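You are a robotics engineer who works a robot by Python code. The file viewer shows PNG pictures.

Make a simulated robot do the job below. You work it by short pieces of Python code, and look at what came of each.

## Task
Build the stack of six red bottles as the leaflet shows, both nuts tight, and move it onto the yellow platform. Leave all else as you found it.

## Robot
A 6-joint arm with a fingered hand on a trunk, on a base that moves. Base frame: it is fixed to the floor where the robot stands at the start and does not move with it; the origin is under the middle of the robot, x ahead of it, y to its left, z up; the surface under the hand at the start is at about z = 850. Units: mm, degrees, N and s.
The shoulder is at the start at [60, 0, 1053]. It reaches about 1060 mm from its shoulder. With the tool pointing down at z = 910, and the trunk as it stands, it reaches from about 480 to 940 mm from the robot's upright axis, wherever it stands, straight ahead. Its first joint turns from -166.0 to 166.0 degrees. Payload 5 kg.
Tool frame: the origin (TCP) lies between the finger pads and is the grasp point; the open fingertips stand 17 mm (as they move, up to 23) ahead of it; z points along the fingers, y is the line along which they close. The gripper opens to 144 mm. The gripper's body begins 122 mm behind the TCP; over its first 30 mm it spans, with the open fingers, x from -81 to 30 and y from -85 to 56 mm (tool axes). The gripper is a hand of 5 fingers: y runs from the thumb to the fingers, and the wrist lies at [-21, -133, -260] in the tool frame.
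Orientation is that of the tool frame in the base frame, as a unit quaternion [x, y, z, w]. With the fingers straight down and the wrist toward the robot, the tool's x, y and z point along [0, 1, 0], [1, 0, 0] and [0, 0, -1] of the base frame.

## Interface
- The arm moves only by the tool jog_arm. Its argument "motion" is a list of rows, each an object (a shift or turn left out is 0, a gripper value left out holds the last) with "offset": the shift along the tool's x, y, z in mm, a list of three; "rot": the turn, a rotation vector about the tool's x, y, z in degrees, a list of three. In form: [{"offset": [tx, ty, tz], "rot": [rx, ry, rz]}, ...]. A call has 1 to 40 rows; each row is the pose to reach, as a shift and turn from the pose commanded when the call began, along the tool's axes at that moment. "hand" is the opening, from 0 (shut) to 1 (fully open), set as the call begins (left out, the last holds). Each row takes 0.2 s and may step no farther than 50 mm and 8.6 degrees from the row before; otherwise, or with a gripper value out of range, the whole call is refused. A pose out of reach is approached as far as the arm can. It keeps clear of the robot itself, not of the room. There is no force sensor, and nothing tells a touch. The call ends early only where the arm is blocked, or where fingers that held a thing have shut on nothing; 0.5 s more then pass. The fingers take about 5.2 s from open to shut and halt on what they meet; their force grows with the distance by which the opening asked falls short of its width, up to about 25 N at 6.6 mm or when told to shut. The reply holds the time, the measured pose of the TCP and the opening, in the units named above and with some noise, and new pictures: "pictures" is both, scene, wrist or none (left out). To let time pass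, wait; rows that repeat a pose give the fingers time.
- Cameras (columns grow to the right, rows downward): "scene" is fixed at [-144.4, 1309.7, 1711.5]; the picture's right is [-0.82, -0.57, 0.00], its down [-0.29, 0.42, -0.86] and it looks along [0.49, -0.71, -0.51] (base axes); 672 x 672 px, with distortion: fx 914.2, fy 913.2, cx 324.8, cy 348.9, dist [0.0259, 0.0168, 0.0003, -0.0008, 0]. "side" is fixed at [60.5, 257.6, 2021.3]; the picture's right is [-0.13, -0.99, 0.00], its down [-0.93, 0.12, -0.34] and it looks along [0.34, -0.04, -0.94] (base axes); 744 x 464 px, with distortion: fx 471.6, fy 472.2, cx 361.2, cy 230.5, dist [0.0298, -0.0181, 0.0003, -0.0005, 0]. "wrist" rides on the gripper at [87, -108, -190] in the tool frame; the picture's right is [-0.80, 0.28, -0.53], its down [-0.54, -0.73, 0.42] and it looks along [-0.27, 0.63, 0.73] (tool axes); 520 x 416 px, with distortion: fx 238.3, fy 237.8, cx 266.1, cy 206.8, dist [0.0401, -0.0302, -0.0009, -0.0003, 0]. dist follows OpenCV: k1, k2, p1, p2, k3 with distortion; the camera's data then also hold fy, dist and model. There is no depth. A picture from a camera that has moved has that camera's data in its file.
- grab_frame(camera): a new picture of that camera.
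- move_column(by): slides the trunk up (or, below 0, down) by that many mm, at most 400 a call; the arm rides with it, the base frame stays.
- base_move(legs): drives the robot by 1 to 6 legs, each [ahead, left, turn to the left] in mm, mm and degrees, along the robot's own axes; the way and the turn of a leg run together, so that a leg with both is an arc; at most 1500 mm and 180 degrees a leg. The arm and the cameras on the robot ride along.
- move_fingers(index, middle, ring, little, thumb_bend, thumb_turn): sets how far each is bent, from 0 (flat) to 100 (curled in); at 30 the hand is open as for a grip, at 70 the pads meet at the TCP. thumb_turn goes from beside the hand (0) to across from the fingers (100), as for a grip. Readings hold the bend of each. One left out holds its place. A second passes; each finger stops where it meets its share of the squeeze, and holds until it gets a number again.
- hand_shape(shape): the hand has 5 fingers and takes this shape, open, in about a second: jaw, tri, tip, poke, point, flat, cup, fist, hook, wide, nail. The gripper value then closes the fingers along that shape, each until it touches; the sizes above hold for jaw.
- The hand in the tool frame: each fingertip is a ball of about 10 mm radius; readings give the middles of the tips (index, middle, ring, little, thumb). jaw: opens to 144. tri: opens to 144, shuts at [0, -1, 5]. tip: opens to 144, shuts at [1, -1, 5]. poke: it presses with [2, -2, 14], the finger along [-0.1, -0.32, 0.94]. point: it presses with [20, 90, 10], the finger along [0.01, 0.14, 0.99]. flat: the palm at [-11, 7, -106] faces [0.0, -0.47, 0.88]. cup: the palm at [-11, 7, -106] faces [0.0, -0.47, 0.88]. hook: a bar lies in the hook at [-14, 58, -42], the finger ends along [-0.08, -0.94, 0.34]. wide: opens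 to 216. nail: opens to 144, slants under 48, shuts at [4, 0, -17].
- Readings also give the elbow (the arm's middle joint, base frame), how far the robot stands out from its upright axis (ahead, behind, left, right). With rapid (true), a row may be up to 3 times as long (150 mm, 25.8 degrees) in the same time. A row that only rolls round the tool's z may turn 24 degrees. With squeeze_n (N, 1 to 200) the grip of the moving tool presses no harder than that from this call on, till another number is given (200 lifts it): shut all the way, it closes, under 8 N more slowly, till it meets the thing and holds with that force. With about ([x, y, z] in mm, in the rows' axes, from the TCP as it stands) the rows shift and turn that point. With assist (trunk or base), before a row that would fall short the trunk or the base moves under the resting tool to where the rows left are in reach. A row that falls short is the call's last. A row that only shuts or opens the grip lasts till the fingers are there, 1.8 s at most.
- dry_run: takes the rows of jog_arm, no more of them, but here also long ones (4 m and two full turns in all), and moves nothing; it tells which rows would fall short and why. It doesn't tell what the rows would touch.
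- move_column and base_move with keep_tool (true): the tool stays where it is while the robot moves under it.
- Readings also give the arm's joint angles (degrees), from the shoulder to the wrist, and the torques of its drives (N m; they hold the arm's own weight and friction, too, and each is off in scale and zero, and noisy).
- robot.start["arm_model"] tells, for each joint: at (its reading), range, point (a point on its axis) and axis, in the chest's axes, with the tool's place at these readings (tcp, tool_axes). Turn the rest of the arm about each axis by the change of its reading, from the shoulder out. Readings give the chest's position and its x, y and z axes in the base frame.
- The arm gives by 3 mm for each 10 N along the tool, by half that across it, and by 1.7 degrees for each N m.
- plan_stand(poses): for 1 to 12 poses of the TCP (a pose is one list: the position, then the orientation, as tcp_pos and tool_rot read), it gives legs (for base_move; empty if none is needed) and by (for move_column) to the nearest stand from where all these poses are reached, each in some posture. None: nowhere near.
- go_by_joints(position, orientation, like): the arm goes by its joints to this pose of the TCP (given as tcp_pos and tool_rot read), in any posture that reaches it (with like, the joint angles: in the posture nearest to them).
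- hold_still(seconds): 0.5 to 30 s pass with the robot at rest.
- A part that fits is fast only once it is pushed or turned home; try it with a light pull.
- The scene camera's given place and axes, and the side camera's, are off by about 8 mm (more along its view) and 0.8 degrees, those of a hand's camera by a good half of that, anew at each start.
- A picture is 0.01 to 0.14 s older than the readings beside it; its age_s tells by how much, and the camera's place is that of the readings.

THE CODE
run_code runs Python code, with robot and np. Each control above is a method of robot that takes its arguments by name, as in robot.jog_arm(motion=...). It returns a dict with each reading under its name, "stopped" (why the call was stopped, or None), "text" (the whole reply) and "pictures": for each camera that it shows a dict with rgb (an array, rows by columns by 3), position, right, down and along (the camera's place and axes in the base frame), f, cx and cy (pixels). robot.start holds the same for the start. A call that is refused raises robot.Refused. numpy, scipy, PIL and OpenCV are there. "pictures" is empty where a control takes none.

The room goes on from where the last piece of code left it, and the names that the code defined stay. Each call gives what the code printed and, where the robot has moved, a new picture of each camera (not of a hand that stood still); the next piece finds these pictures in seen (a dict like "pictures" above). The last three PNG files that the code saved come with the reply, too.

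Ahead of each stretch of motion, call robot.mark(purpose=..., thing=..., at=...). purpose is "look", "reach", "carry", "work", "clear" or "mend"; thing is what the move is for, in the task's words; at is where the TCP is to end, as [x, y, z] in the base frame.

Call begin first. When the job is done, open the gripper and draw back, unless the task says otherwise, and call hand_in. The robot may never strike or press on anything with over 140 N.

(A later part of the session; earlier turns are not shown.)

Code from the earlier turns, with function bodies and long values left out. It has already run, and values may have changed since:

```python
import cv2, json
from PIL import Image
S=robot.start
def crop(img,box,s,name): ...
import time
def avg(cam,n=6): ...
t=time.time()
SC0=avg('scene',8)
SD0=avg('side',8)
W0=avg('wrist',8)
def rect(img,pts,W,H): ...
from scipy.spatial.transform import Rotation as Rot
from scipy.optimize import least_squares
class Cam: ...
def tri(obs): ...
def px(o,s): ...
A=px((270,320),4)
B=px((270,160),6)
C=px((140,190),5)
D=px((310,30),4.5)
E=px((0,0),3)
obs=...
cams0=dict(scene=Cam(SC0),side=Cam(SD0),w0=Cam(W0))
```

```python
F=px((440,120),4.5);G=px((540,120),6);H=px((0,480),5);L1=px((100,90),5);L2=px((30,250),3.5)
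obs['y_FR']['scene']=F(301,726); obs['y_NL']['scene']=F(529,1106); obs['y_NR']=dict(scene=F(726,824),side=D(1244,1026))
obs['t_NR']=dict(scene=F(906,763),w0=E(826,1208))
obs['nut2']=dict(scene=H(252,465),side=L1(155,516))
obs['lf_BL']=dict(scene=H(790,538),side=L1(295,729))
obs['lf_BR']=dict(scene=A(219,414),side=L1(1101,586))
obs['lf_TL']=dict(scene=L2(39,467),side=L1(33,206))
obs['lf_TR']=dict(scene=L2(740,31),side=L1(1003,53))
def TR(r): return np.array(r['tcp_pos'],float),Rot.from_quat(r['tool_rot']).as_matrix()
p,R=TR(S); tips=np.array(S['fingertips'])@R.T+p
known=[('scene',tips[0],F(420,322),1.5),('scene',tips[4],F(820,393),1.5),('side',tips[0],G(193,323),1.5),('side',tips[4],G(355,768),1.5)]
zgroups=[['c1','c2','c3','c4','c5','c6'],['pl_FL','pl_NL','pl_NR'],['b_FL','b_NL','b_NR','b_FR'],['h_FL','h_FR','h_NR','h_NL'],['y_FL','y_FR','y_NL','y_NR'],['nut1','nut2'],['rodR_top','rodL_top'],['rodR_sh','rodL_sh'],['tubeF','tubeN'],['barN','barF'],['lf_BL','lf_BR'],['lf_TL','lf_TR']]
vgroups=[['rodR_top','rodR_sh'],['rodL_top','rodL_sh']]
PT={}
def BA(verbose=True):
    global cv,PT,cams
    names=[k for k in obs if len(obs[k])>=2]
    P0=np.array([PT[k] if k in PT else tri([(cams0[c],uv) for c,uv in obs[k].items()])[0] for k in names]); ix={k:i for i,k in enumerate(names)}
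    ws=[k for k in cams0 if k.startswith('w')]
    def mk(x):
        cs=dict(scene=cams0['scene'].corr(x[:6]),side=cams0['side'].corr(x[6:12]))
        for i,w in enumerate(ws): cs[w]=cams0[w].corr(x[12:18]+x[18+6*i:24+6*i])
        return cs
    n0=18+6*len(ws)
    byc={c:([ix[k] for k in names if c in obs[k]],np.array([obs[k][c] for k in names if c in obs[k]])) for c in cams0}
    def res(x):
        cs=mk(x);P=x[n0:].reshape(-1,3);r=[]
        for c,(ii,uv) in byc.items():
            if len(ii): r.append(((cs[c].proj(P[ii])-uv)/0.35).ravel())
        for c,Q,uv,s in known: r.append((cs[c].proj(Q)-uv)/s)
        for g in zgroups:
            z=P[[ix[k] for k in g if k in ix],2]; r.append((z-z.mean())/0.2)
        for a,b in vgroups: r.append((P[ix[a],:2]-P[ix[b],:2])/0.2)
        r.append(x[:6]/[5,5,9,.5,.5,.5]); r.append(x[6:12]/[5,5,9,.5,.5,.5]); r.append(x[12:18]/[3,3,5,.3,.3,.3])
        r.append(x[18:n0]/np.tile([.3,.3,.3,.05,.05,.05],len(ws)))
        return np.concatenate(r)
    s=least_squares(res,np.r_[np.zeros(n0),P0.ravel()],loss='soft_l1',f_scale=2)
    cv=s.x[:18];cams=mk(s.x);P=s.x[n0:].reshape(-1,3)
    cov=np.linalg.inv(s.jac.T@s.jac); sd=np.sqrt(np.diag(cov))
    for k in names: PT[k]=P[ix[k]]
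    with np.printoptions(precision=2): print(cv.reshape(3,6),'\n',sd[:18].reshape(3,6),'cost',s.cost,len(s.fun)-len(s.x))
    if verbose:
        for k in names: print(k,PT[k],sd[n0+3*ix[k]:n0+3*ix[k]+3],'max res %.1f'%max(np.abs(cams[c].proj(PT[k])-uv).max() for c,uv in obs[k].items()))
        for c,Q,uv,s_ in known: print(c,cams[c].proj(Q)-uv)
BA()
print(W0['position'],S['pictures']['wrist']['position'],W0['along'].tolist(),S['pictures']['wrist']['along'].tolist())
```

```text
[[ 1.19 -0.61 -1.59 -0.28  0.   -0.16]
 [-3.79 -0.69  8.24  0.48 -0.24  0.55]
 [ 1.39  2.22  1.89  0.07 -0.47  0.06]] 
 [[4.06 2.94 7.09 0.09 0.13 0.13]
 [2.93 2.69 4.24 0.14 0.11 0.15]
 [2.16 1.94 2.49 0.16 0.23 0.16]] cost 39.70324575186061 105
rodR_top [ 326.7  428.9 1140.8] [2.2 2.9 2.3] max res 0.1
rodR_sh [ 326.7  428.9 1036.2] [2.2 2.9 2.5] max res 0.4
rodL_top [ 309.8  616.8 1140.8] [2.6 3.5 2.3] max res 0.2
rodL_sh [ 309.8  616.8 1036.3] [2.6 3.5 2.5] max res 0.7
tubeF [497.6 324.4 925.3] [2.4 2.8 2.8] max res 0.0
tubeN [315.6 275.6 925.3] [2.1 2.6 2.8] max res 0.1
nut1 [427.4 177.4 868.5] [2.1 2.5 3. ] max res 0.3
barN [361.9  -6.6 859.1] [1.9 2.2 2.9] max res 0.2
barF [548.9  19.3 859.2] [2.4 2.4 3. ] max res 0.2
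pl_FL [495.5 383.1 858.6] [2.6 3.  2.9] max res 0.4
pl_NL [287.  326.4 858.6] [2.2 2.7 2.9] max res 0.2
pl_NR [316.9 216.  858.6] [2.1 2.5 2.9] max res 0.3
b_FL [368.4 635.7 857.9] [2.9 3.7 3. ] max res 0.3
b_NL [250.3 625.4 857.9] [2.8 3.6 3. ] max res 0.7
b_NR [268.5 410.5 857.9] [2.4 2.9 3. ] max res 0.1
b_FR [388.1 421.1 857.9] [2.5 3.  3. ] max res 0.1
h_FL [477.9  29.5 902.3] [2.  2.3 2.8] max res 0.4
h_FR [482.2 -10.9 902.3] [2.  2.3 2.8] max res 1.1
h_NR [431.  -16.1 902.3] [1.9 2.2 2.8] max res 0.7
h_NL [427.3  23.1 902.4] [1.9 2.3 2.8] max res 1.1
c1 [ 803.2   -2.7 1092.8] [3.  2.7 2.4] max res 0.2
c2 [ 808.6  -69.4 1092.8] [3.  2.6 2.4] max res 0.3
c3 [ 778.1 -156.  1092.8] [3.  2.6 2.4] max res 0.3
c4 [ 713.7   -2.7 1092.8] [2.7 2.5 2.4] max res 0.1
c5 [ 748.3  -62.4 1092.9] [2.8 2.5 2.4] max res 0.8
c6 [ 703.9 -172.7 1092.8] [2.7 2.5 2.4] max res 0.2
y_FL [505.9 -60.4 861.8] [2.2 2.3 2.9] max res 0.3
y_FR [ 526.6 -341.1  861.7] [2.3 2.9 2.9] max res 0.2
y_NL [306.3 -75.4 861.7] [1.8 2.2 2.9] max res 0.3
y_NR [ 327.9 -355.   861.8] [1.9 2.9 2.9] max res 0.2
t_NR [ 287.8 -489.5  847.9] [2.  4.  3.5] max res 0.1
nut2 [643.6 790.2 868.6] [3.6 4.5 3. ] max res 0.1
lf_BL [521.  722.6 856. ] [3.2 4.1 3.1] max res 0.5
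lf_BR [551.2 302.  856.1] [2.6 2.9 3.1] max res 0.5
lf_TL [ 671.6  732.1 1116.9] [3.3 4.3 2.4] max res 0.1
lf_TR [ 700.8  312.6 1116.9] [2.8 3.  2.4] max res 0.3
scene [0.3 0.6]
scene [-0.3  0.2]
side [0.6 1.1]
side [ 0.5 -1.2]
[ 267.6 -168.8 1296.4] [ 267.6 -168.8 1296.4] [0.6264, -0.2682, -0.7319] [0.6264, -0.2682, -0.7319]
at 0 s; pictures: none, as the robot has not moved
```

```python
AM=S['arm_model']; JI=[0,1,3,4,5,6]
q_at=np.array(AM['at'])[JI]; q_rng=np.array(AM['range'])[JI]; jp=np.array(AM['point'])[JI]; ja=np.array(AM['axis'])[JI]; ja/=np.linalg.norm(ja,axis=1)[:,None]
tcp0=np.array(AM['tcp']); R0=np.array(AM['tool_axes']).T
def rod(a,t):
    K=np.array([[0,-a[2],a[1]],[a[2],0,-a[0]],[-a[1],a[0],0]]); return np.eye(3)+np.sin(t)*K+(1-np.cos(t))*K@K
def fk(q,full=False):
    R=np.eye(3);t=np.zeros(3);ps=[];ax=[]
    for i in range(6):
        ps.append(R@jp[i]+t); ax.append(R@ja[i])
        Ri=rod(ja[i],np.radians(q[i]-q_at[i])); t=R@(jp[i]-Ri@jp[i])+t; R=R@Ri
    if full: return R@tcp0+t,R@R0,np.array(ps),np.array(ax)
    return R@tcp0+t,R@R0
def Rz(a): return rod([0,0,1.],np.radians(a))
def ik(p,R,q0,ch=(0,0,1053,0),it=60):
    Rc=Rz(ch[3]); p=Rc.T@(np.array(p,float)-np.array(ch[:3])); R=Rc.T@R
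    q=np.array(q0,float)
    for _ in range(it):
        pp,RR,ps,ax=fk(q,True)
        e=np.r_[p-pp,300*cv2.Rodrigues(R@RR.T)[0].ravel()]
        if np.linalg.norm(e)<.05: break
        J=np.r_[np.cross(ax,pp-ps).T,300*ax.T]
        dq=np.degrees(np.linalg.solve(J.T@J+50*np.eye(6),J.T@e)); m=np.abs(dq).max()
        if m>20: dq*=20/m
        q=np.clip(q+dq,q_rng[:,0],q_rng[:,1])
    return q,np.linalg.norm(e)
RD=np.array([[0,1,0],[1,0,0],[0,0,-1.]])
def Rdown(az): return Rz(az)@RD     # az: azimuth of tool y
def scan(p,ch,step=10,Rf=Rdown):
    a0=np.degrees(np.arctan2(p[1]-ch[1],p[0]-ch[0]-60)); a0=round(a0/10)*10
    q0,e=ik(p,Rf(a0),[-a0,0,100,0,50,0],ch); out={a0:(q0,e)}
    for sg in(1,-1):
        q=q0
        for k in range(1,30):
            q,e=ik(p,Rf(a0+sg*step*k),q,ch)
            if e>1: break
            out[a0+sg*step*k]=(q,e)
    return dict(sorted(out.items()))
for nm,p in [('rodR',[327,429,1135]),('rodL',[310,617,1135]),('c2',[809,-69,1090]),('c3',[778,-156,1090]),('plate',[406,300,868]),('nut1',[427,177,868]),('nut2',[644,790,868]),('bar',[455,6,885]),('plat',[417,-208,1150])]:
    for ch in [(0,0,1053,0),(0,0,1175,0),(0,150,1053,0),(0,150,1175,0),(0,300,1053,0)]:
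        o=scan(p,ch); k=[a for a in o if o[a][1]<1]; print(nm,ch,(min(k),max(k)) if k else None)
def topview(cam,img,cx,cy,z,half,s):
    n=int(2*half*s); v,u=np.mgrid[0:n,0:n]
    P=np.stack([cx+half-(v+.5)/s,cy+half-(u+.5)/s,np.full(u.shape,float(z))],-1)
    m=cam.proj(P).astype(np.float32); return cv2.remap(img,m[...,0],m[...,1],cv2.INTER_CUBIC)
Image.fromarray(np.vstack([topview(cams['scene'],SC0['rgb'],318,523,872,130,5)[250:1050],topview(cams['side'],SD0['rgb'],318,523,872,130,5)[250:1050]])).save('a.png')
```

```text
rodR (0, 0, 1053, 0) (-70, 170)
rodR (0, 0, 1175, 0) (-160, 170)
rodR (0, 150, 1053, 0) (-100, 150)
rodR (0, 150, 1175, 0) (-170, 160)
rodR (0, 300, 1053, 0) (-120, 130)
rodL (0, 0, 1053, 0) (-30, 150)
rodL (0, 0, 1175, 0) (-50, 170)
rodL (0, 150, 1053, 0) (-60, 170)
rodL (0, 150, 1175, 0) (-160, 170)
rodL (0, 300, 1053, 0) (-90, 160)
c2 (0, 0, 1053, 0) (-80, 50)
c2 (0, 0, 1175, 0) (-90, 60)
c2 (0, 150, 1053, 0) (-70, 20)
c2 (0, 150, 1175, 0) (-90, 40)
c2 (0, 300, 1053, 0) (-50, -20)
c3 (0, 0, 1053, 0) (-90, 50)
c3 (0, 0, 1175, 0) (-110, 60)
c3 (0, 150, 1053, 0) (-80, 20)
c3 (0, 150, 1175, 0) (-100, 30)
c3 (0, 300, 1053, 0) None
plate (0, 0, 1053, 0) (-170, 160)
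plate (0, 0, 1175, 0) (-60, 240)
plate (0, 150, 1053, 0) None
plate (0, 150, 1175, 0) None
plate (0, 300, 1053, 0) None
nut1 (0, 0, 1053, 0) (40, 140)
nut1 (0, 0, 1175, 0) None
nut1 (0, 150, 1053, 0) None
nut1 (0, 150, 1175, 0) None
nut1 (0, 300, 1053, 0) None
nut2 (0, 0, 1053, 0) None
nut2 (0, 0, 1175, 0) None
nut2 (0, 150, 1053, 0) (0, 70)
nut2 (0, 150, 1175, 0) (0, 70)
nut2 (0, 300, 1053, 0) (-50, 110)
bar (0, 0, 1053, 0) None
bar (0, 0, 1175, 0) None
bar (0, 150, 1053, 0) (-230, 90)
bar (0, 150, 1175, 0) (-10, 180)
bar (0, 300, 1053, 0) (-250, 80)
plat (0, 0, 1053, 0) (-160, 80)
plat (0, 0, 1175, 0) (-250, 80)
plat (0, 150, 1053, 0) (-170, 60)
plat (0, 150, 1175, 0) (-270, 70)
plat (0, 300, 1053, 0) (-160, 40)
at 0 s; pictures: a.png
```

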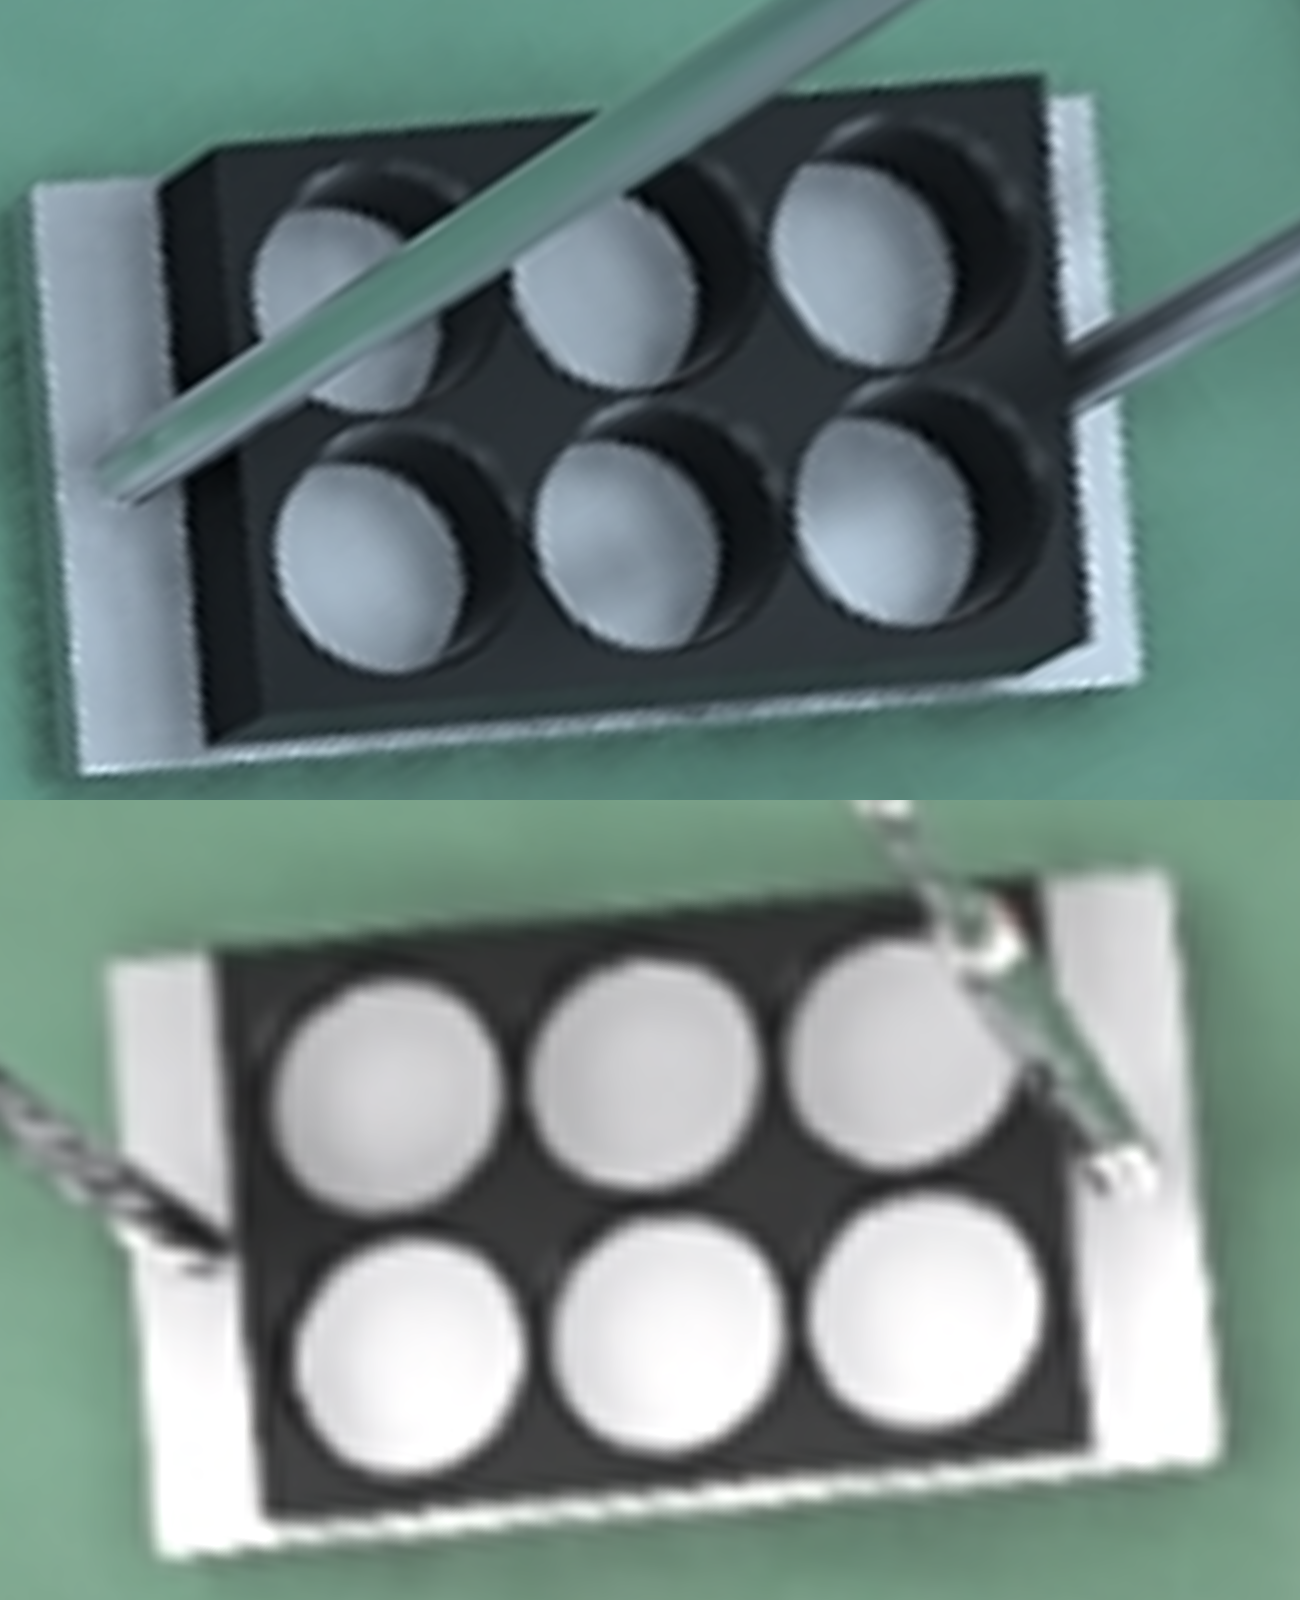

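```python
robot.mark(purpose='reach',thing='red bottle',at=[714,-3,1090])
r=robot.hand_shape(shape='tri'); print(r['text'])
SC1=avg('scene',4); SD1=avg('side',4); W1=avg('wrist',4)
crop(SC1['rgb'],(500,20,672,230),5,'a.png')
crop(W1['rgb'],(180,100,520,416),3,'b.png')
print(W1['position'],W1['along'].tolist())
```

```text
time_s: 0.9
tcp_pos: [375.4, -257.1, 1108.4]
tool_rot: [0.708, 0.706, 0.0, 0.001]
finger_gap: 143.6
shape: tri
bend: [30.0, 30.0, 94.0, 93.0, 31.0, 97.0]
fingertips: [[14.1, 80.1, 5.1], [-13.0, 82.1, 6.0], [-37.5, -9.4, -75.6], [-52.4, -13.0, -80.6], [-0.1, -83.3, 2.4]]
joint angles: [56.7, -19.1, 0.0, 118.9, 14.0, 73.6, -88.7]
joint torques: [0.59, -10.06, 0.72, -15.61, 1.93, -0.13, -0.02]
elbow: [20.3, 65.2, 1400.9]
trunk travel left (down, up): [-462.0, 128.0]
robot x, y, heading: [1.4, -1.2, -0.2]
stands out: [483.0, 319.0, 319.0, 346.0]
chest position: [-0.7, 0.2, 1053.6]
chest axes: [[1.0, 0.0, 0.0], [0.0, 1.0, 0.0001], [0.0, -0.0001, 1.0]]
[ 267.4 -168.5 1296.5] [0.6265, -0.2695, -0.7314]
at 1 s; pictures: scene, wrist, side, a.png, b.png
```

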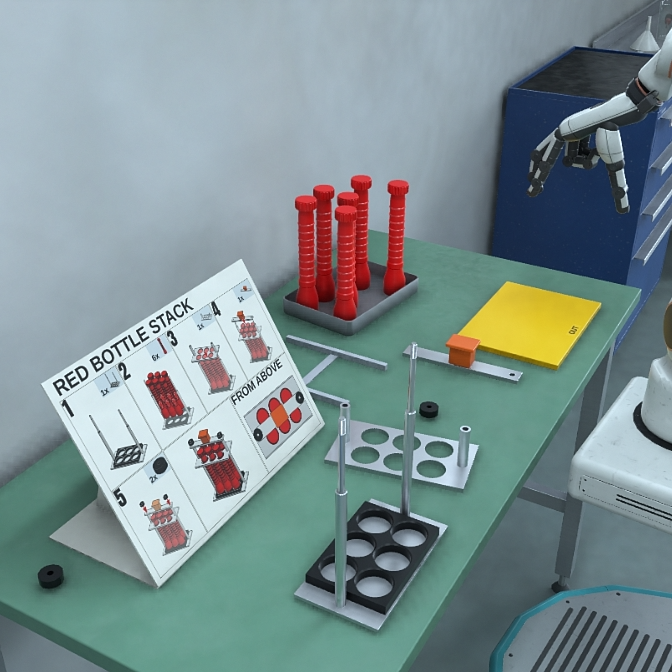

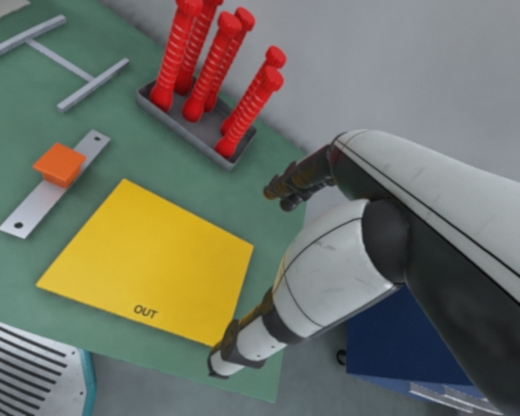

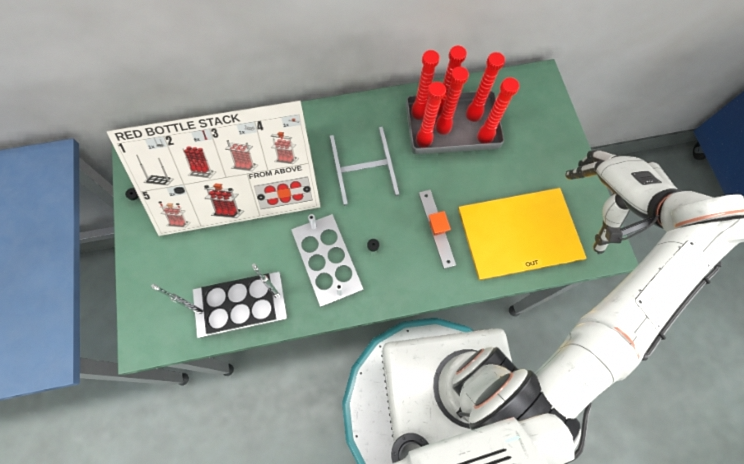

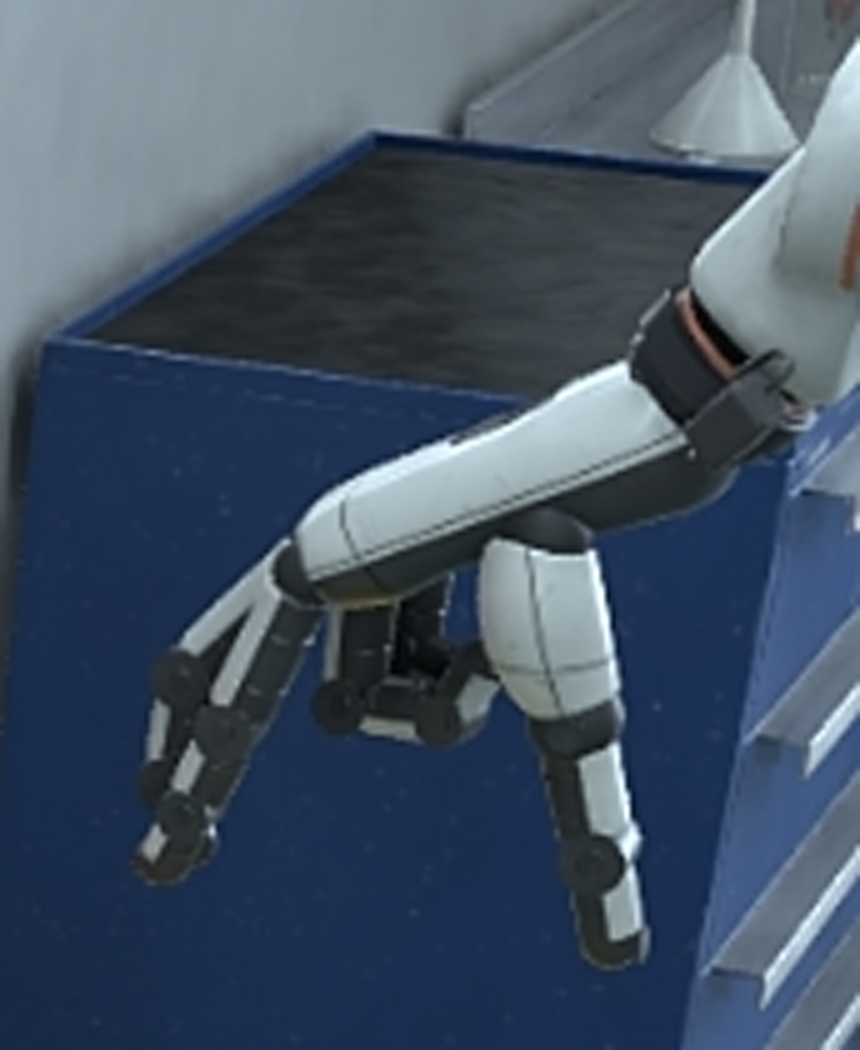

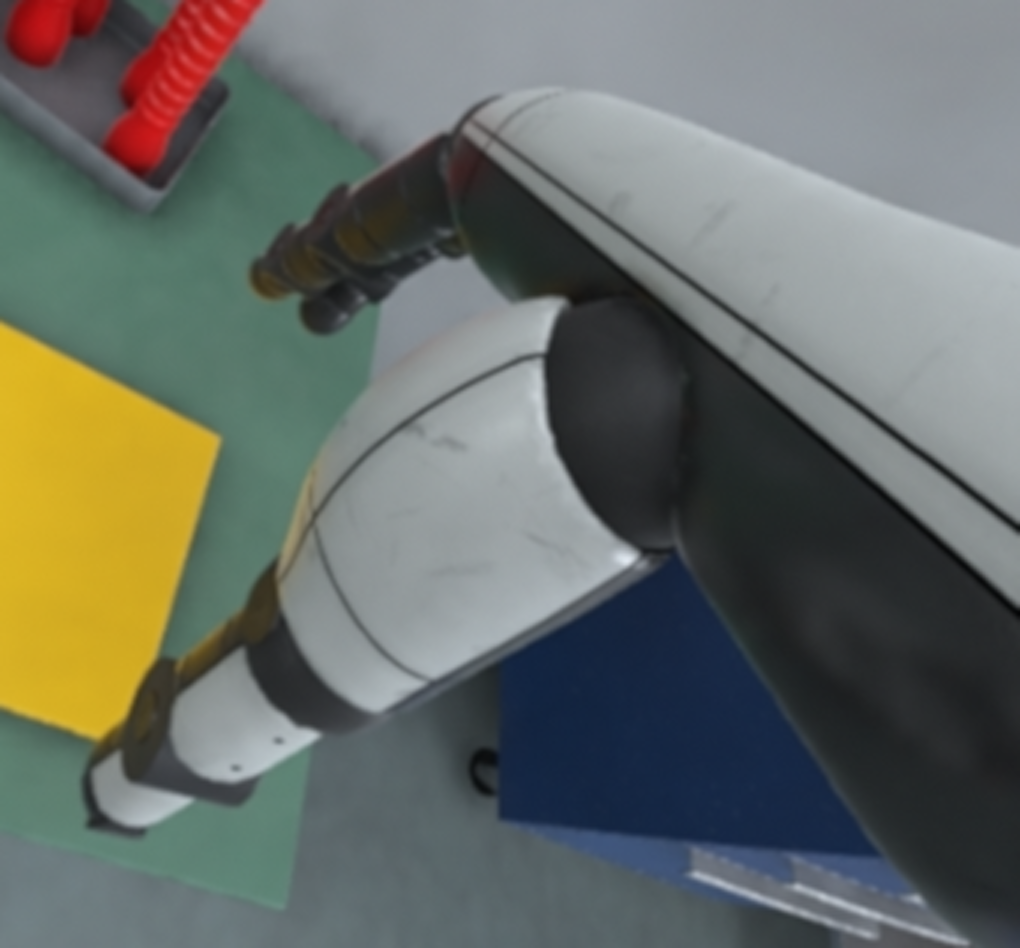

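```python
Wt=R0.T@(jp[4]-tcp0)   # wrist centre in the tool frame
e_r=np.array([np.cos(np.radians(-q_at[0])),np.sin(np.radians(-q_at[0])),0])
def pl(v): return np.array([v@e_r,v[2]])
ua=pl(jp[2]-jp[1]); fa=pl(jp[4]-jp[2]); La=np.linalg.norm(ua); Lb=np.linalg.norm(fa)
aa=np.degrees(np.arctan2(*ua)); ab=np.degrees(np.arctan2(*fa))
print(Wt,La,Lb,aa,ab)
def wrap(a): return (np.asarray(a)+180)%360-180
def ang(ax,u,v):
    u=u-ax*(u@ax);v=v-ax*(v@ax); return np.degrees(np.arctan2(ax@np.cross(u,v),u@v))
def aik(p,R,ch):
    Rc=Rz(ch[3]); p=Rc.T@(np.array(p,float)-np.array(ch[:3])); R=Rc.T@R
    w=p+R@Wt-jp[1]; q1=-np.degrees(np.arctan2(w[1],w[0])); rr=np.hypot(w[0],w[1]); d=np.linalg.norm(w)
    c=(d*d-La*La-Lb*Lb)/(2*La*Lb)
    if abs(c)>1: return []
    g=np.arccos(c); a=np.degrees(np.arctan2(rr,w[2])-np.arctan2(Lb*np.sin(g),La+Lb*np.cos(g)))
    q2=q_at[1]+a-aa; q3=q_at[2]+np.degrees(g)-(ab-aa)
    h=R@R0.T@ja[5]; out=[]
    for sg in(1,-1):
        _,_,_,ax=fk([q1,q2,q3,0,0,0],True); q5=sg*np.degrees(np.arccos(np.clip(ax[3]@h,-1,1)))
        _,_,_,ax=fk([q1,q2,q3,0,q5,0],True); q4=ang(ax[3],ax[5],h)
        _,RR,_,ax=fk([q1,q2,q3,q4,q5,0],True); q6=ang(ax[5],RR[:,0],R[:,0])
        out.append(np.array([q1,q2,q3,q4,q5,q6]))
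    return out
def marg(q): return min((q-q_rng[:,0]).min(),(q_rng[:,1]-q).min())
CH=[0,0,1053,0]
print(aik(*TR(r),CH))
for nm,p in [('c4',[714,-3,1090]),('c2',[809,-69,1090]),('pocket',[318,523,1092]),('plate',[406,300,868]),('plateON',[318,523,1050]),('plateUP',[318,523,1170]),('bar',[455,6,885]),('nut1',[427,177,868])]:
    print(nm)
    for az in range(-90,181,30):
        s=aik(p,Rdown(az),CH)
        if s: print('  ',az,s[0],'%.0f'%marg(s[0]))
# finger joints from the scene picture
p,R=TR(r); K=px((500,20),5)
def ontoolx(cam,uv,x,p,R):
    o=R.T@(cam.c-p); d=R.T@cam.ray(uv); return o+d*(x-o[0])/d[0]
for nm,uv,x in [('iMCP',K(295,570),22),('iPIP',K(223,730),24),('iDIP',K(183,812),24),('mPIP',K(177,675),-3),('mDIP',K(160,780),-3),('rPIP',K(337,707),-28),('rDIP',K(438,720),-28),('tIP',K(592,865),11),('tMCP',K(575,730),11),('tbase',K(545,530),11)]:
    print(nm,ontoolx(cams['scene'],uv,x,p,R))
```

```text
[ -21.4 -133.3 -260.2] 355.9680040252793 412.1674767659266 -12.670009369731957 94.38311784680847
[array([ 56.8, -19.1, 119. ,  17.8,  62.3, -84.8]), array([  56.8,  -19.1,  119. , -128.6,  -62.3,  128.8])]
c4
   -90 [-11.6  35.   56.4 -65.3  95.9  71.5] 54
   -60 [-10.1  21.5  76.4 -56.5  71.8  58.6] 71
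   -30 [ -4.9  13.3  87.5 -39.7  50.6  33.1] 60
   0 [  2.7  11.9  89.3  -8.4  41.9 -14.8] 58
   30 [  9.1  17.7  81.6  13.8  53.8 -64.5] 65
   60 [ 12.   29.3  65.   14.9  75.8 -99.1] 63
   90 [  11.4   47.1   36.5    5.4  102.  -127.2] 35
c2
   -60 [ -3.1  39.6  49.  -54.8  75.4  45.6] 47
   -30 [  1.9  30.1  63.9 -34.8  54.2  20.8] 62
   0 [  8.4  29.9  64.2  -6.3  49.4 -23.9] 62
   30 [ 13.5  39.   50.    9.5  65.  -66.6] 48
pocket
   -90 [-70.2  50.9  29.5 -65.8 133.7 105.9] 28
   -60 [-74.6  36.2  54.2 -66.1 114.7  92.4] 49
   -30 [-77.   23.   74.1 -63.6  94.4  80.1] 70
   0 [-76.   11.1  90.  -57.9  72.8  65.3] 57
   30 [-70.7   2.6 100.2 -43.6  51.5  40.5] 47
   60 [-62.1   0.2 102.9 -12.3  40.   -7.1] 44
   90 [-54.3   5.1  97.3  14.5  49.5 -61.2] 50
   120 [-50.6  15.1  84.8  17.7  69.7 -98.4] 62
   150 [ -51.    27.6   67.4    9.4   91.4 -127.6] 44
   180 [ -54.3   41.2   46.1   -5.   112.9 -156.9] 15
plate
   -90 [-53.1  26.8 101.3 -45.3  83.4 128.3] 44
   -60 [-57.2  18.9 113.4 -54.1  70.5 116.7] 34
   -30 [-57.7   9.7 126.2 -62.4  53.8 106.5] 21
   0 [-52.6   1.1 136.7 -69.5  33.1  94.4] 10
   30 [-41.7  -3.  141.3 -55.3   8.7  60. ] 6
   60 [-30.3   0.3 137.7  59.   19.4 -92. ] 9
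   90 [ -24.4    8.5  127.7   45.    41.5 -118.9] 19
   120 [ -24.3   17.8  114.9   27.6   60.1 -139. ] 32
   150 [ -28.1   26.   102.7   10.7   75.5 -158.6] 13
   180 [ -33.8   31.8   93.5   -5.8   86.9 -179. ] -7
plateON
   -90 [-70.2  47.8  41.  -58.8 125.7 113.1] 38
   -60 [-74.6  35.8  60.6 -62.2 109.3  97.9] 55
   -30 [-77.   23.5  79.1 -61.6  89.8  85.2] 68
   0 [-76.   12.1  94.6 -57.7  68.3  70.5] 52
   30 [-70.7   3.8 104.8 -44.8  46.6  45.9] 42
   60 [-62.1   1.4 107.4 -11.   34.2  -5.2] 40
   90 [-54.3   6.2 101.9  18.5  44.5 -63.6] 45
   120 [ -50.6   16.    89.5   20.6   65.3 -100.7] 57
   150 [ -51.    27.9   72.7   11.2   86.8 -129.3] 43
   180 [ -54.3   40.2   53.5   -3.4  107.3 -157.6] 14
plateUP
   -60 [-74.6  41.1  35.1 -77.5 126.9  77.6] 33
   -30 [-77.   24.   61.7 -68.7 103.6  69.2] 60
   0 [-76.   11.1  79.2 -59.5  81.4  55.4] 68
   30 [-70.7   2.1  89.8 -43.1  61.1  31.3] 57
   60 [-62.1  -0.3  92.5 -15.   50.8 -10.6] 54
   90 [-54.3   4.7  86.9   8.2  59.3 -58.2] 60
   120 [-50.6  15.3  73.7  12.8  78.6 -94.6] 72
   150 [ -51.    29.5   53.6    6.1  100.9 -124.3] 48
bar
   -90 [-20.4   6.  127.9 -56.1  66.3 114.7] 19
   -60 [-19.6  -4.3 139.6 -63.7  50.  102.3] 7
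   -30 [-11.4 -13.5 148.3 -65.   28.   82.7] -1
   0 [  3.4 -15.7 150.1  11.1   8.9 -18.1] -3
   30 [  15.3   -8.9  144.1   50.8   30.1 -101.2] 3
   60 [  19.1    1.4  133.3   37.3   50.  -127.7] 14
   90 [  17.    11.   121.4   21.1   65.9 -147.7] 24
   120 [  11.6   18.4  111.1    5.1   78.4 -166.8] 5
   150 [  4.6  22.9 104.6 -10.4  86.9 174. ] -2
   180 [ -3.   23.7 103.4 -24.7  89.9 155.8] 16
nut1
   -90 [-41.9  16.7 116.6 -48.7  75.2 125.4] 30
   -60 [-45.    7.9 128.5 -57.9  61.9 114.6] 18
   -30 [-43.   -1.9 140.2 -66.7  44.6 103.3] 7
   0 [-33.6  -9.8 148.1 -70.2  21.6  85.6] -1
   30 [-19.3 -10.3 148.5  49.1   8.3 -61.5] -2
   60 [  -9.    -3.   141.3   53.9   32.  -110.7] 6
   90 [  -6.4    6.8  129.9   36.7   51.2 -132.6] 17
   120 [  -9.1   15.8  117.8   19.5   66.7 -151.3] 21
   150 [ -14.6   22.6  107.9    3.2   78.9 -170. ] 2
   180 [-21.6  26.4 102.  -12.4  86.7 171.1] 1
iMCP [  22.    41.7 -115.3]
iPIP [ 24.   59.9 -53.8]
iDIP [ 24.   71.2 -20.4]
mPIP [ -3.   90.4 -61.2]
mDIP [ -3.   92.1 -20.5]
rPIP [-28.   37.3 -52. ]
rDIP [-28.   -0.8 -54.3]
tIP [ 11.  -76.  -26.9]
tMCP [ 11.  -62.2 -73.5]
tbase [  11.   -40.6 -140.5]
at 1 s; pictures: none, as the robot has not moved
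```

```python
def aik(p,R,ch):
    Rc=Rz(ch[3]); p=Rc.T@(np.array(p,float)-np.array(ch[:3])); R=Rc.T@R
    w=p+R@Wt-jp[1]; q1=-np.degrees(np.arctan2(w[1],w[0])); rr=np.hypot(w[0],w[1]); d=np.linalg.norm(w)
    c=(d*d-La*La-Lb*Lb)/(2*La*Lb)
    if abs(c)>1: return []
    g=np.arccos(c); a=np.degrees(np.arctan2(rr,w[2])-np.arctan2(Lb*np.sin(g),La+Lb*np.cos(g)))
    q2=q_at[1]+a-aa; q3=q_at[2]+np.degrees(g)-(ab-aa)
    h=R@R0.T@ja[5]; out=[]
    for sg in(1,-1):
        _,_,_,ax=fk([q1,q2,q3,0,0,0],True); c=(ax[3]@h-.25)/.75
        if c<-1: return []
        q5=sg*np.degrees(np.arccos(np.clip(c,-1,1)))
        _,_,_,ax=fk([q1,q2,q3,0,q5,0],True); q4=ang(ax[3],ax[5],h)
        _,RR,_,ax=fk([q1,q2,q3,q4,q5,0],True); q6=ang(ax[5],RR[:,0],R[:,0])
        out.append(np.array([q1,q2,q3,q4,q5,q6]))
    return out
print(aik(*TR(r),CH))
for nm,p in [('pocket',[318,523,1092]),('plate',[406,300,868]),('rodL',[310,617,1135]),('rodR',[327,429,1135]),('bar',[455,6,885]),('nut1',[427,177,868])]:
    print(nm)
    for az in range(-120,211,30):
        s=aik(p,Rdown(az),CH)
        if s: print('  ',az,s[0],'%.0f'%marg(s[0]))
def chain(pts,rs,n=5):
    o=[]
    for a,b,ra,rb in zip(pts[:-1],pts[1:],rs[:-1],rs[1:]):
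        for t in np.linspace(0,1,n): o.append(list(np.array(a)*(1-t)+np.array(b)*t)+[ra*(1-t)+rb*t])
    return o
def hand_tri(g):
    y=g/2+10
    return np.array(chain([(14,42,-115),(14,y*.4+38,-52),(14,y+14,-18),(14,y,6)],[12,12,11,10])+chain([(-13,45,-120),(-13,y*.4+52,-55),(-13,y+18,-16),(-13,y,6)],[12,12,11,10])
      +chain([(0,-41,-140),(0,-y*.4-33,-72),(0,-y-8,-26),(0,-y,4)],[24,17,13,11])+chain([(-37,38,-115),(-37,37,-52),(-37,0,-54),(-37,-9,-76)],[12,11,11,10])+chain([(-62,25,-110),(-60,25,-58),(-55,-5,-60),(-52,-13,-80)],[12,11,11,10]))
def clear(hs,p,R,cyls):
    P=hs[:,:3]@R.T+p; m=99
    for x,y,zt,rr in cyls:
        dr=np.hypot(P[:,0]-x,P[:,1]-y)-rr; dz=P[:,2]-zt
        d=np.where((dr>0)|(dz>0),np.hypot(np.maximum(dr,0),np.maximum(dz,0)),np.maximum(dr,dz))-hs[:,3]; m=min(m,d.min())
    return m
BC=(PT['rodR_top']+PT['rodL_top'])/2; U=PT['rodL_top']-PT['rodR_top'];U[2]=0;U/=np.linalg.norm(U);V=np.array([U[1],-U[0],0])
PK={a+b:(BC+U*u+V*v)[:2] for a,v in(('F',26),('N',-26)) for b,u in(('L',52),('M',0),('R',-52))}
print(BC,U,PK)
import itertools,functools
hs=hand_tri(48); rods=[(*PT[k][:2],1141,5) for k in('rodR_top','rodL_top')]
AZ=np.arange(-40,141,5)
tab={(k,j):np.array([clear(hs,np.r_[PK[k],1096],Rdown(az),rods if j=='r' else [(*PK[j],1098,19.5)]) for az in AZ]) for k in PK for j in list(PK)+['r'] if j!=k}
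res=[]
for o in itertools.permutations(PK):
    b=[]
    for i,k in enumerate(o):
        c=np.min([tab[k,j] for j in o[:i]+('r',)],0); b.append((k,int(AZ[c.argmax()]),round(float(c.max()),1)))
    res.append((sorted(x[2] for x in b),b))
res.sort(reverse=True)
for x in res[:8]: print(x[1])
```

```text
[array([ 56.8, -19.1, 119. ,  14.2,  73.4, -88.7]), array([  56.8,  -19.1,  119. , -125. ,  -73.4,  132.2])]
pocket
   -60 [-74.6  36.2  54.2 -92.4 152.9  64.2] 11
   -30 [-77.   23.   74.1 -73.8 115.8  69.3] 48
   0 [-76.   11.1  90.  -62.9  86.4  60.4] 57
   30 [-70.7   2.6 100.2 -46.2  60.3  38.1] 47
   60 [-62.1   0.2 102.9 -14.1  46.5  -8.9] 44
   90 [-54.3   5.1  97.3  12.   57.8 -63.9] 50
   120 [ -50.6   15.1   84.8   13.2   82.6 -103.1] 62
   150 [ -51.    27.6   67.4    0.2  111.5 -136.4] 36
   180 [ -54.3   41.2   46.1  -28.4  148.4 -178.8] -7
plate
   -120 [-47.2  32.2  92.8 -43.8 111.3 133.4] 39
   -90 [-53.1  26.8 101.3 -52.2 100.3 120.7] 46
   -60 [-57.2  18.9 113.4 -58.7  83.6 111.6] 34
   -30 [-57.7   9.7 126.2 -65.2  63.  103.4] 21
   0 [-52.6   1.1 136.7 -70.9  38.4  92.9] 10
   30 [-41.7  -3.  141.3 -55.7  10.1  59.7] 6
   60 [-30.3   0.3 137.7  58.2  22.5 -92.7] 9
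   90 [ -24.4    8.5  127.7   43.1   48.4 -120.8] 19
   120 [ -24.3   17.8  114.9   24.2   70.6 -142.1] 30
   150 [ -28.1   26.   102.7    5.3   90.  -163.4] 9
   180 [-33.8  31.8  93.5 -13.6 105.2 173.9] -2
   210 [-40.5  34.   89.9 -30.9 113.2 151.5] 20
rodL
   -30 [-79.4  46.8  30.4 -96.2 145.9  39.3] 18
   0 [-78.9  27.3  61.8 -67.8 101.3  49.2] 60
   30 [-74.7  16.7  76.7 -48.9  72.5  32.8] 70
   60 [-67.6  13.1  81.4 -21.3  57.   -5.1] 66
   90 [-60.7  17.3  75.9   3.4  64.8 -54.1] 71
   120 [-56.8  28.4  60.1   7.2  89.9 -93.7] 58
   150 [ -56.5   49.8   25.2   -9.4  130.9 -131.2] 23
rodR
   -60 [-71.2  19.   73.7 -86.2 144.3  69.1] 20
   -30 [-73.5   7.5  88.4 -73.6 114.2  66.7] 50
   0 [-71.8  -3.6 100.9 -62.1  87.1  54.3] 46
   30 [-64.7 -11.4 108.6 -42.2  63.   27.4] 38
   60 [-54.1 -12.5 109.6  -9.3  53.8 -22.3] 37
   90 [-45.7  -6.1 103.5  11.1  68.1 -73.4] 43
   120 [ -42.6    4.5   92.1    9.6   92.2 -111.3] 55
   150 [ -44.1   16.    77.6   -4.7  119.  -145.3] 27
   180 [-48.4  26.4  63.1 -33.2 151.1 172.1] -0
bar
   -120 [-16.6  14.7 116.4 -53.2  94.1 119.9] 31
   -90 [-20.4   6.  127.9 -60.2  78.4 110.2] 19
   -60 [-19.6  -4.3 139.6 -66.2  58.4  99.6] 7
   -30 [-11.4 -13.5 148.3 -66.2  32.4  81.5] -1
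   0 [  3.4 -15.7 150.1  10.8  10.2 -18.5] -3
   30 [  15.3   -8.9  144.1   49.6   34.9 -102.5] 3
   60 [  19.1    1.4  133.3   34.8   58.5 -130. ] 14
   90 [  17.    11.   121.4   17.1   77.8 -151.3] 21
   120 [  11.6   18.4  111.1   -0.8   93.8 -172.1] -0
   150 [  4.6  22.9 104.6 -18.2 105.1 166.8] 5
   180 [ -3.   23.7 103.4 -33.4 109.3 147.2] 25
   210 [-10.3  20.8 107.6 -44.9 105.2 131.5] 39
nut1
   -120 [-36.1  23.2 107.  -45.8 101.9 130.2] 40
   -90 [-41.9  16.7 116.6 -54.   89.6 119.5] 30
   -60 [-45.    7.9 128.5 -61.5  72.8 110.7] 18
   -30 [-43.   -1.9 140.2 -68.8  51.9 101.1] 7
   0 [-33.6  -9.8 148.1 -71.1  25.   84.8] -1
   30 [-19.3 -10.3 148.5  48.8   9.6 -61.8] -2
   60 [  -9.    -3.   141.3   52.5   37.1 -112.1] 6
   90 [  -6.4    6.8  129.9   34.1   59.8 -135. ] 17
   120 [  -9.1   15.8  117.8   15.4   78.8 -155. ] 17
   150 [ -14.6   22.6  107.9   -2.8   94.4 -175.4] -3
   180 [-21.6  26.4 102.  -20.2 104.8 163.8] 8
   210 [-29.   26.6 101.7 -34.9 107.6 144.9] 27
[ 318.2  522.9 1140.8] [-0.1  1.   0. ] {'FL': array([339.5, 577. ]), 'FM': array([344.1, 525.2]), 'FR': array([348.8, 473.4]), 'NL': array([287.7, 572.3]), 'NM': array([292.3, 520.5]), 'NR': array([297. , 468.7])}
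[('FR', 140, 37.2), ('NR', 85, 14.1), ('NM', 25, 21.1), ('NL', 0, 17.8), ('FM', 50, 5.8), ('FL', 50, 5.8)]
[('FR', 140, 37.2), ('NR', 85, 14.1), ('NL', -30, 36.4), ('NM', 15, 15.4), ('FM', 50, 5.8), ('FL', 50, 5.8)]
[('FR', 140, 37.2), ('NL', -30, 36.4), ('NR', 85, 14.1), ('NM', 15, 15.4), ('FM', 50, 5.8), ('FL', 50, 5.8)]
[('NL', -35, 39.3), ('FR', 140, 34.6), ('NR', 85, 14.1), ('NM', 15, 15.4), ('FM', 50, 5.8), ('FL', 50, 5.8)]
[('NR', 80, 17.8), ('FR', 105, 13.9), ('NM', 25, 21.1), ('NL', 0, 17.8), ('FM', 50, 5.8), ('FL', 50, 5.8)]
[('NR', 80, 17.8), ('NL', -35, 39.3), ('FR', 105, 13.9), ('NM', 15, 15.4), ('FM', 50, 5.8), ('FL', 50, 5.8)]
[('NL', -35, 39.3), ('NR', 80, 17.8), ('FR', 105, 13.9), ('NM', 15, 15.4), ('FM', 50, 5.8), ('FL', 50, 5.8)]
[('NR', 80, 17.8), ('FR', 105, 13.9), ('NL', -30, 36.4), ('NM', 15, 15.4), ('FM', 50, 5.8), ('FL', 50, 5.8)]
at 1 s; pictures: none, as the robot has not moved
```

```python
from scipy.spatial.transform import Slerp
CP=np.array([375.4,-257.1,1108.3]); CR=RD.copy(); LAST=r
def rv(R): return Rot.from_matrix(R).as_rotvec(degrees=True)
def plan(wps,v=45,w=7.5,blend=40,acc=18):
    """poses per row along the polyline through wps [(p,R or None)], corners rounded"""
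    P=[CP.copy()]+[np.array(a[0],float) for a in wps]; Rs=[CR]+[a[1] for a in wps]
    if Rs[-1] is None: Rs[-1]=[x for x in Rs if x is not None][-1]
    pts=[P[0]];key=[0]
    for i in range(1,len(P)):
        if i<len(P)-1:
            a=P[i]-P[i-1];b=P[i+1]-P[i];la=np.linalg.norm(a);lb=np.linalg.norm(b); bl=wps[i-1][2] if len(wps[i-1])>2 else blend
            s0=P[i]-a/la*min(bl,la*.5); s1=P[i]+b/lb*min(bl,lb*.5)
            pts+=list(np.linspace(pts[-1],s0,60)[1:]); key.append(len(pts)+19)
            pts+=[(1-t)**2*s0+2*t*(1-t)*P[i]+t*t*s1 for t in np.linspace(0,1,41)[1:]]
        else: pts+=list(np.linspace(pts[-1],P[i],100)[1:]); key.append(len(pts)-1)
    pts=np.array(pts); s=np.r_[0,np.cumsum(np.linalg.norm(np.diff(pts,axis=0),axis=1)+1e-5)]
    ks=[s[k] for k,R in zip(key,Rs) if R is not None]; sl=Slerp(ks,Rot.from_matrix([R for R in Rs if R is not None]))
    rr=sl(s); da=np.degrees((rr[1:]*rr[:-1].inv()).magnitude())
    m=np.r_[0,np.cumsum(np.maximum(np.diff(s),da*v/w))]; Lm=m[-1]
    mm=np.linspace(0,Lm,2001); mid=(mm[1:]+mm[:-1])/2; vel=np.minimum(v,np.sqrt(2*acc*np.minimum(mid,Lm-mid))); T=np.r_[0,np.cumsum(np.diff(mm)/vel)]
    n=max(1,int(np.ceil(T[-1]))); si=np.clip(np.interp(np.interp(np.linspace(0,T[-1],n+1)[1:],T,mm),m,s),0,s[-1])
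    return [(np.array([np.interp(x,s,pts[:,j]) for j in range(3)]),sl(x).as_matrix()) for x in si]
def rows_of(ps): return [dict(offset=(CR.T@(p-CP)).tolist(),rot=rv(CR.T@R).tolist()) for p,R in ps]
def show(r):
    p,R=TR(r)
    with np.printoptions(precision=2): print('t',r['time_s'],'tcp',p,'err',p-CP,rv(R@CR.T),'gap',r['finger_gap'],'stopped',r['stopped'])
def run(ps,quiet=False,**kw):
    global CP,CR,LAST
    while ps:
        c,ps=ps[:40],ps[40:]
        r=robot.jog_arm(motion=rows_of(c),**kw); CP,CR=c[-1][0].copy(),c[-1][1].copy(); LAST=r; kw.pop('hand',None)
        if r['stopped']:
            print(r['text']); CP,CR=TR(r); raise RuntimeError('stopped: '+str(r['stopped']))
    if not quiet: show(r)
    return r
def check(ps):
    qs=[aik(p,R,CH) for p,R in ps]
    if not all(len(q) for q in qs): return -99
    return min(marg(q[0]) for q in qs)
def go(wps,v=45,w=7.5,blend=40,acc=18,**kw):
    ps=plan(wps,v,w,blend,acc); m=check(ps)
    if m<2: raise RuntimeError('reach margin %.1f'%m)
    return run(ps,**kw)
robot.mark(purpose='reach',thing='red bottle',at=[714,-3,1090])
r=go([([560,-110,1165],None,150),([713.7,-2.7,1145],Rdown(15))],hand=64/144)
print(r['text'])
SC2=avg('scene',4); SD2=avg('side',4); W2=avg('wrist',4)
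crop(SC2['rgb'],(280,50,450,250),6,'a.png')
crop(W2['rgb'],(0,0,400,416),3,'b.png')
crop(SD2['rgb'],(390,20,530,160),7,'c.png')
```

```text
t 4.5 tcp [ 713.3   -2.4 1145.8] err [-0.4  0.3  0.8] [-0.09  0.07 -0.14] gap 62.4 stopped None
time_s: 4.5
tcp_pos: [713.3, -2.4, 1145.8]
tool_rot: [0.61, 0.793, -0.001, 0.0]
finger_gap: 62.4
shape: tri
bend: [52.0, 52.0, 95.0, 96.0, 53.0, 100.0]
fingertips: [[11.4, 42.4, 6.1], [-13.0, 41.9, 4.7], [-34.8, -9.5, -78.2], [-51.2, -11.5, -87.3], [-0.5, -42.7, 4.9]]
joint angles: [6.2, 13.4, 0.0, 79.5, -1.0, 62.2, -43.5]
joint torques: [0.75, -24.39, 1.07, -17.08, 0.9, -1.64, 0.0]
elbow: [179.9, -12.1, 1386.8]
joints allow a turn about the tool's z of: [110.0, -70.0]
trunk travel left (down, up): [-462.0, 128.0]
robot x, y, heading: [1.4, -1.2, -0.2]
stands out: [808.0, 319.0, 319.0, 319.0]
chest position: [-0.2, 0.6, 1052.5]
chest axes: [[1.0, 0.0, -0.0011], [0.0, 1.0, -0.0003], [0.0011, 0.0003, 1.0]]
at 4 s; pictures: scene, wrist, side, a.png, b.png, c.png
```

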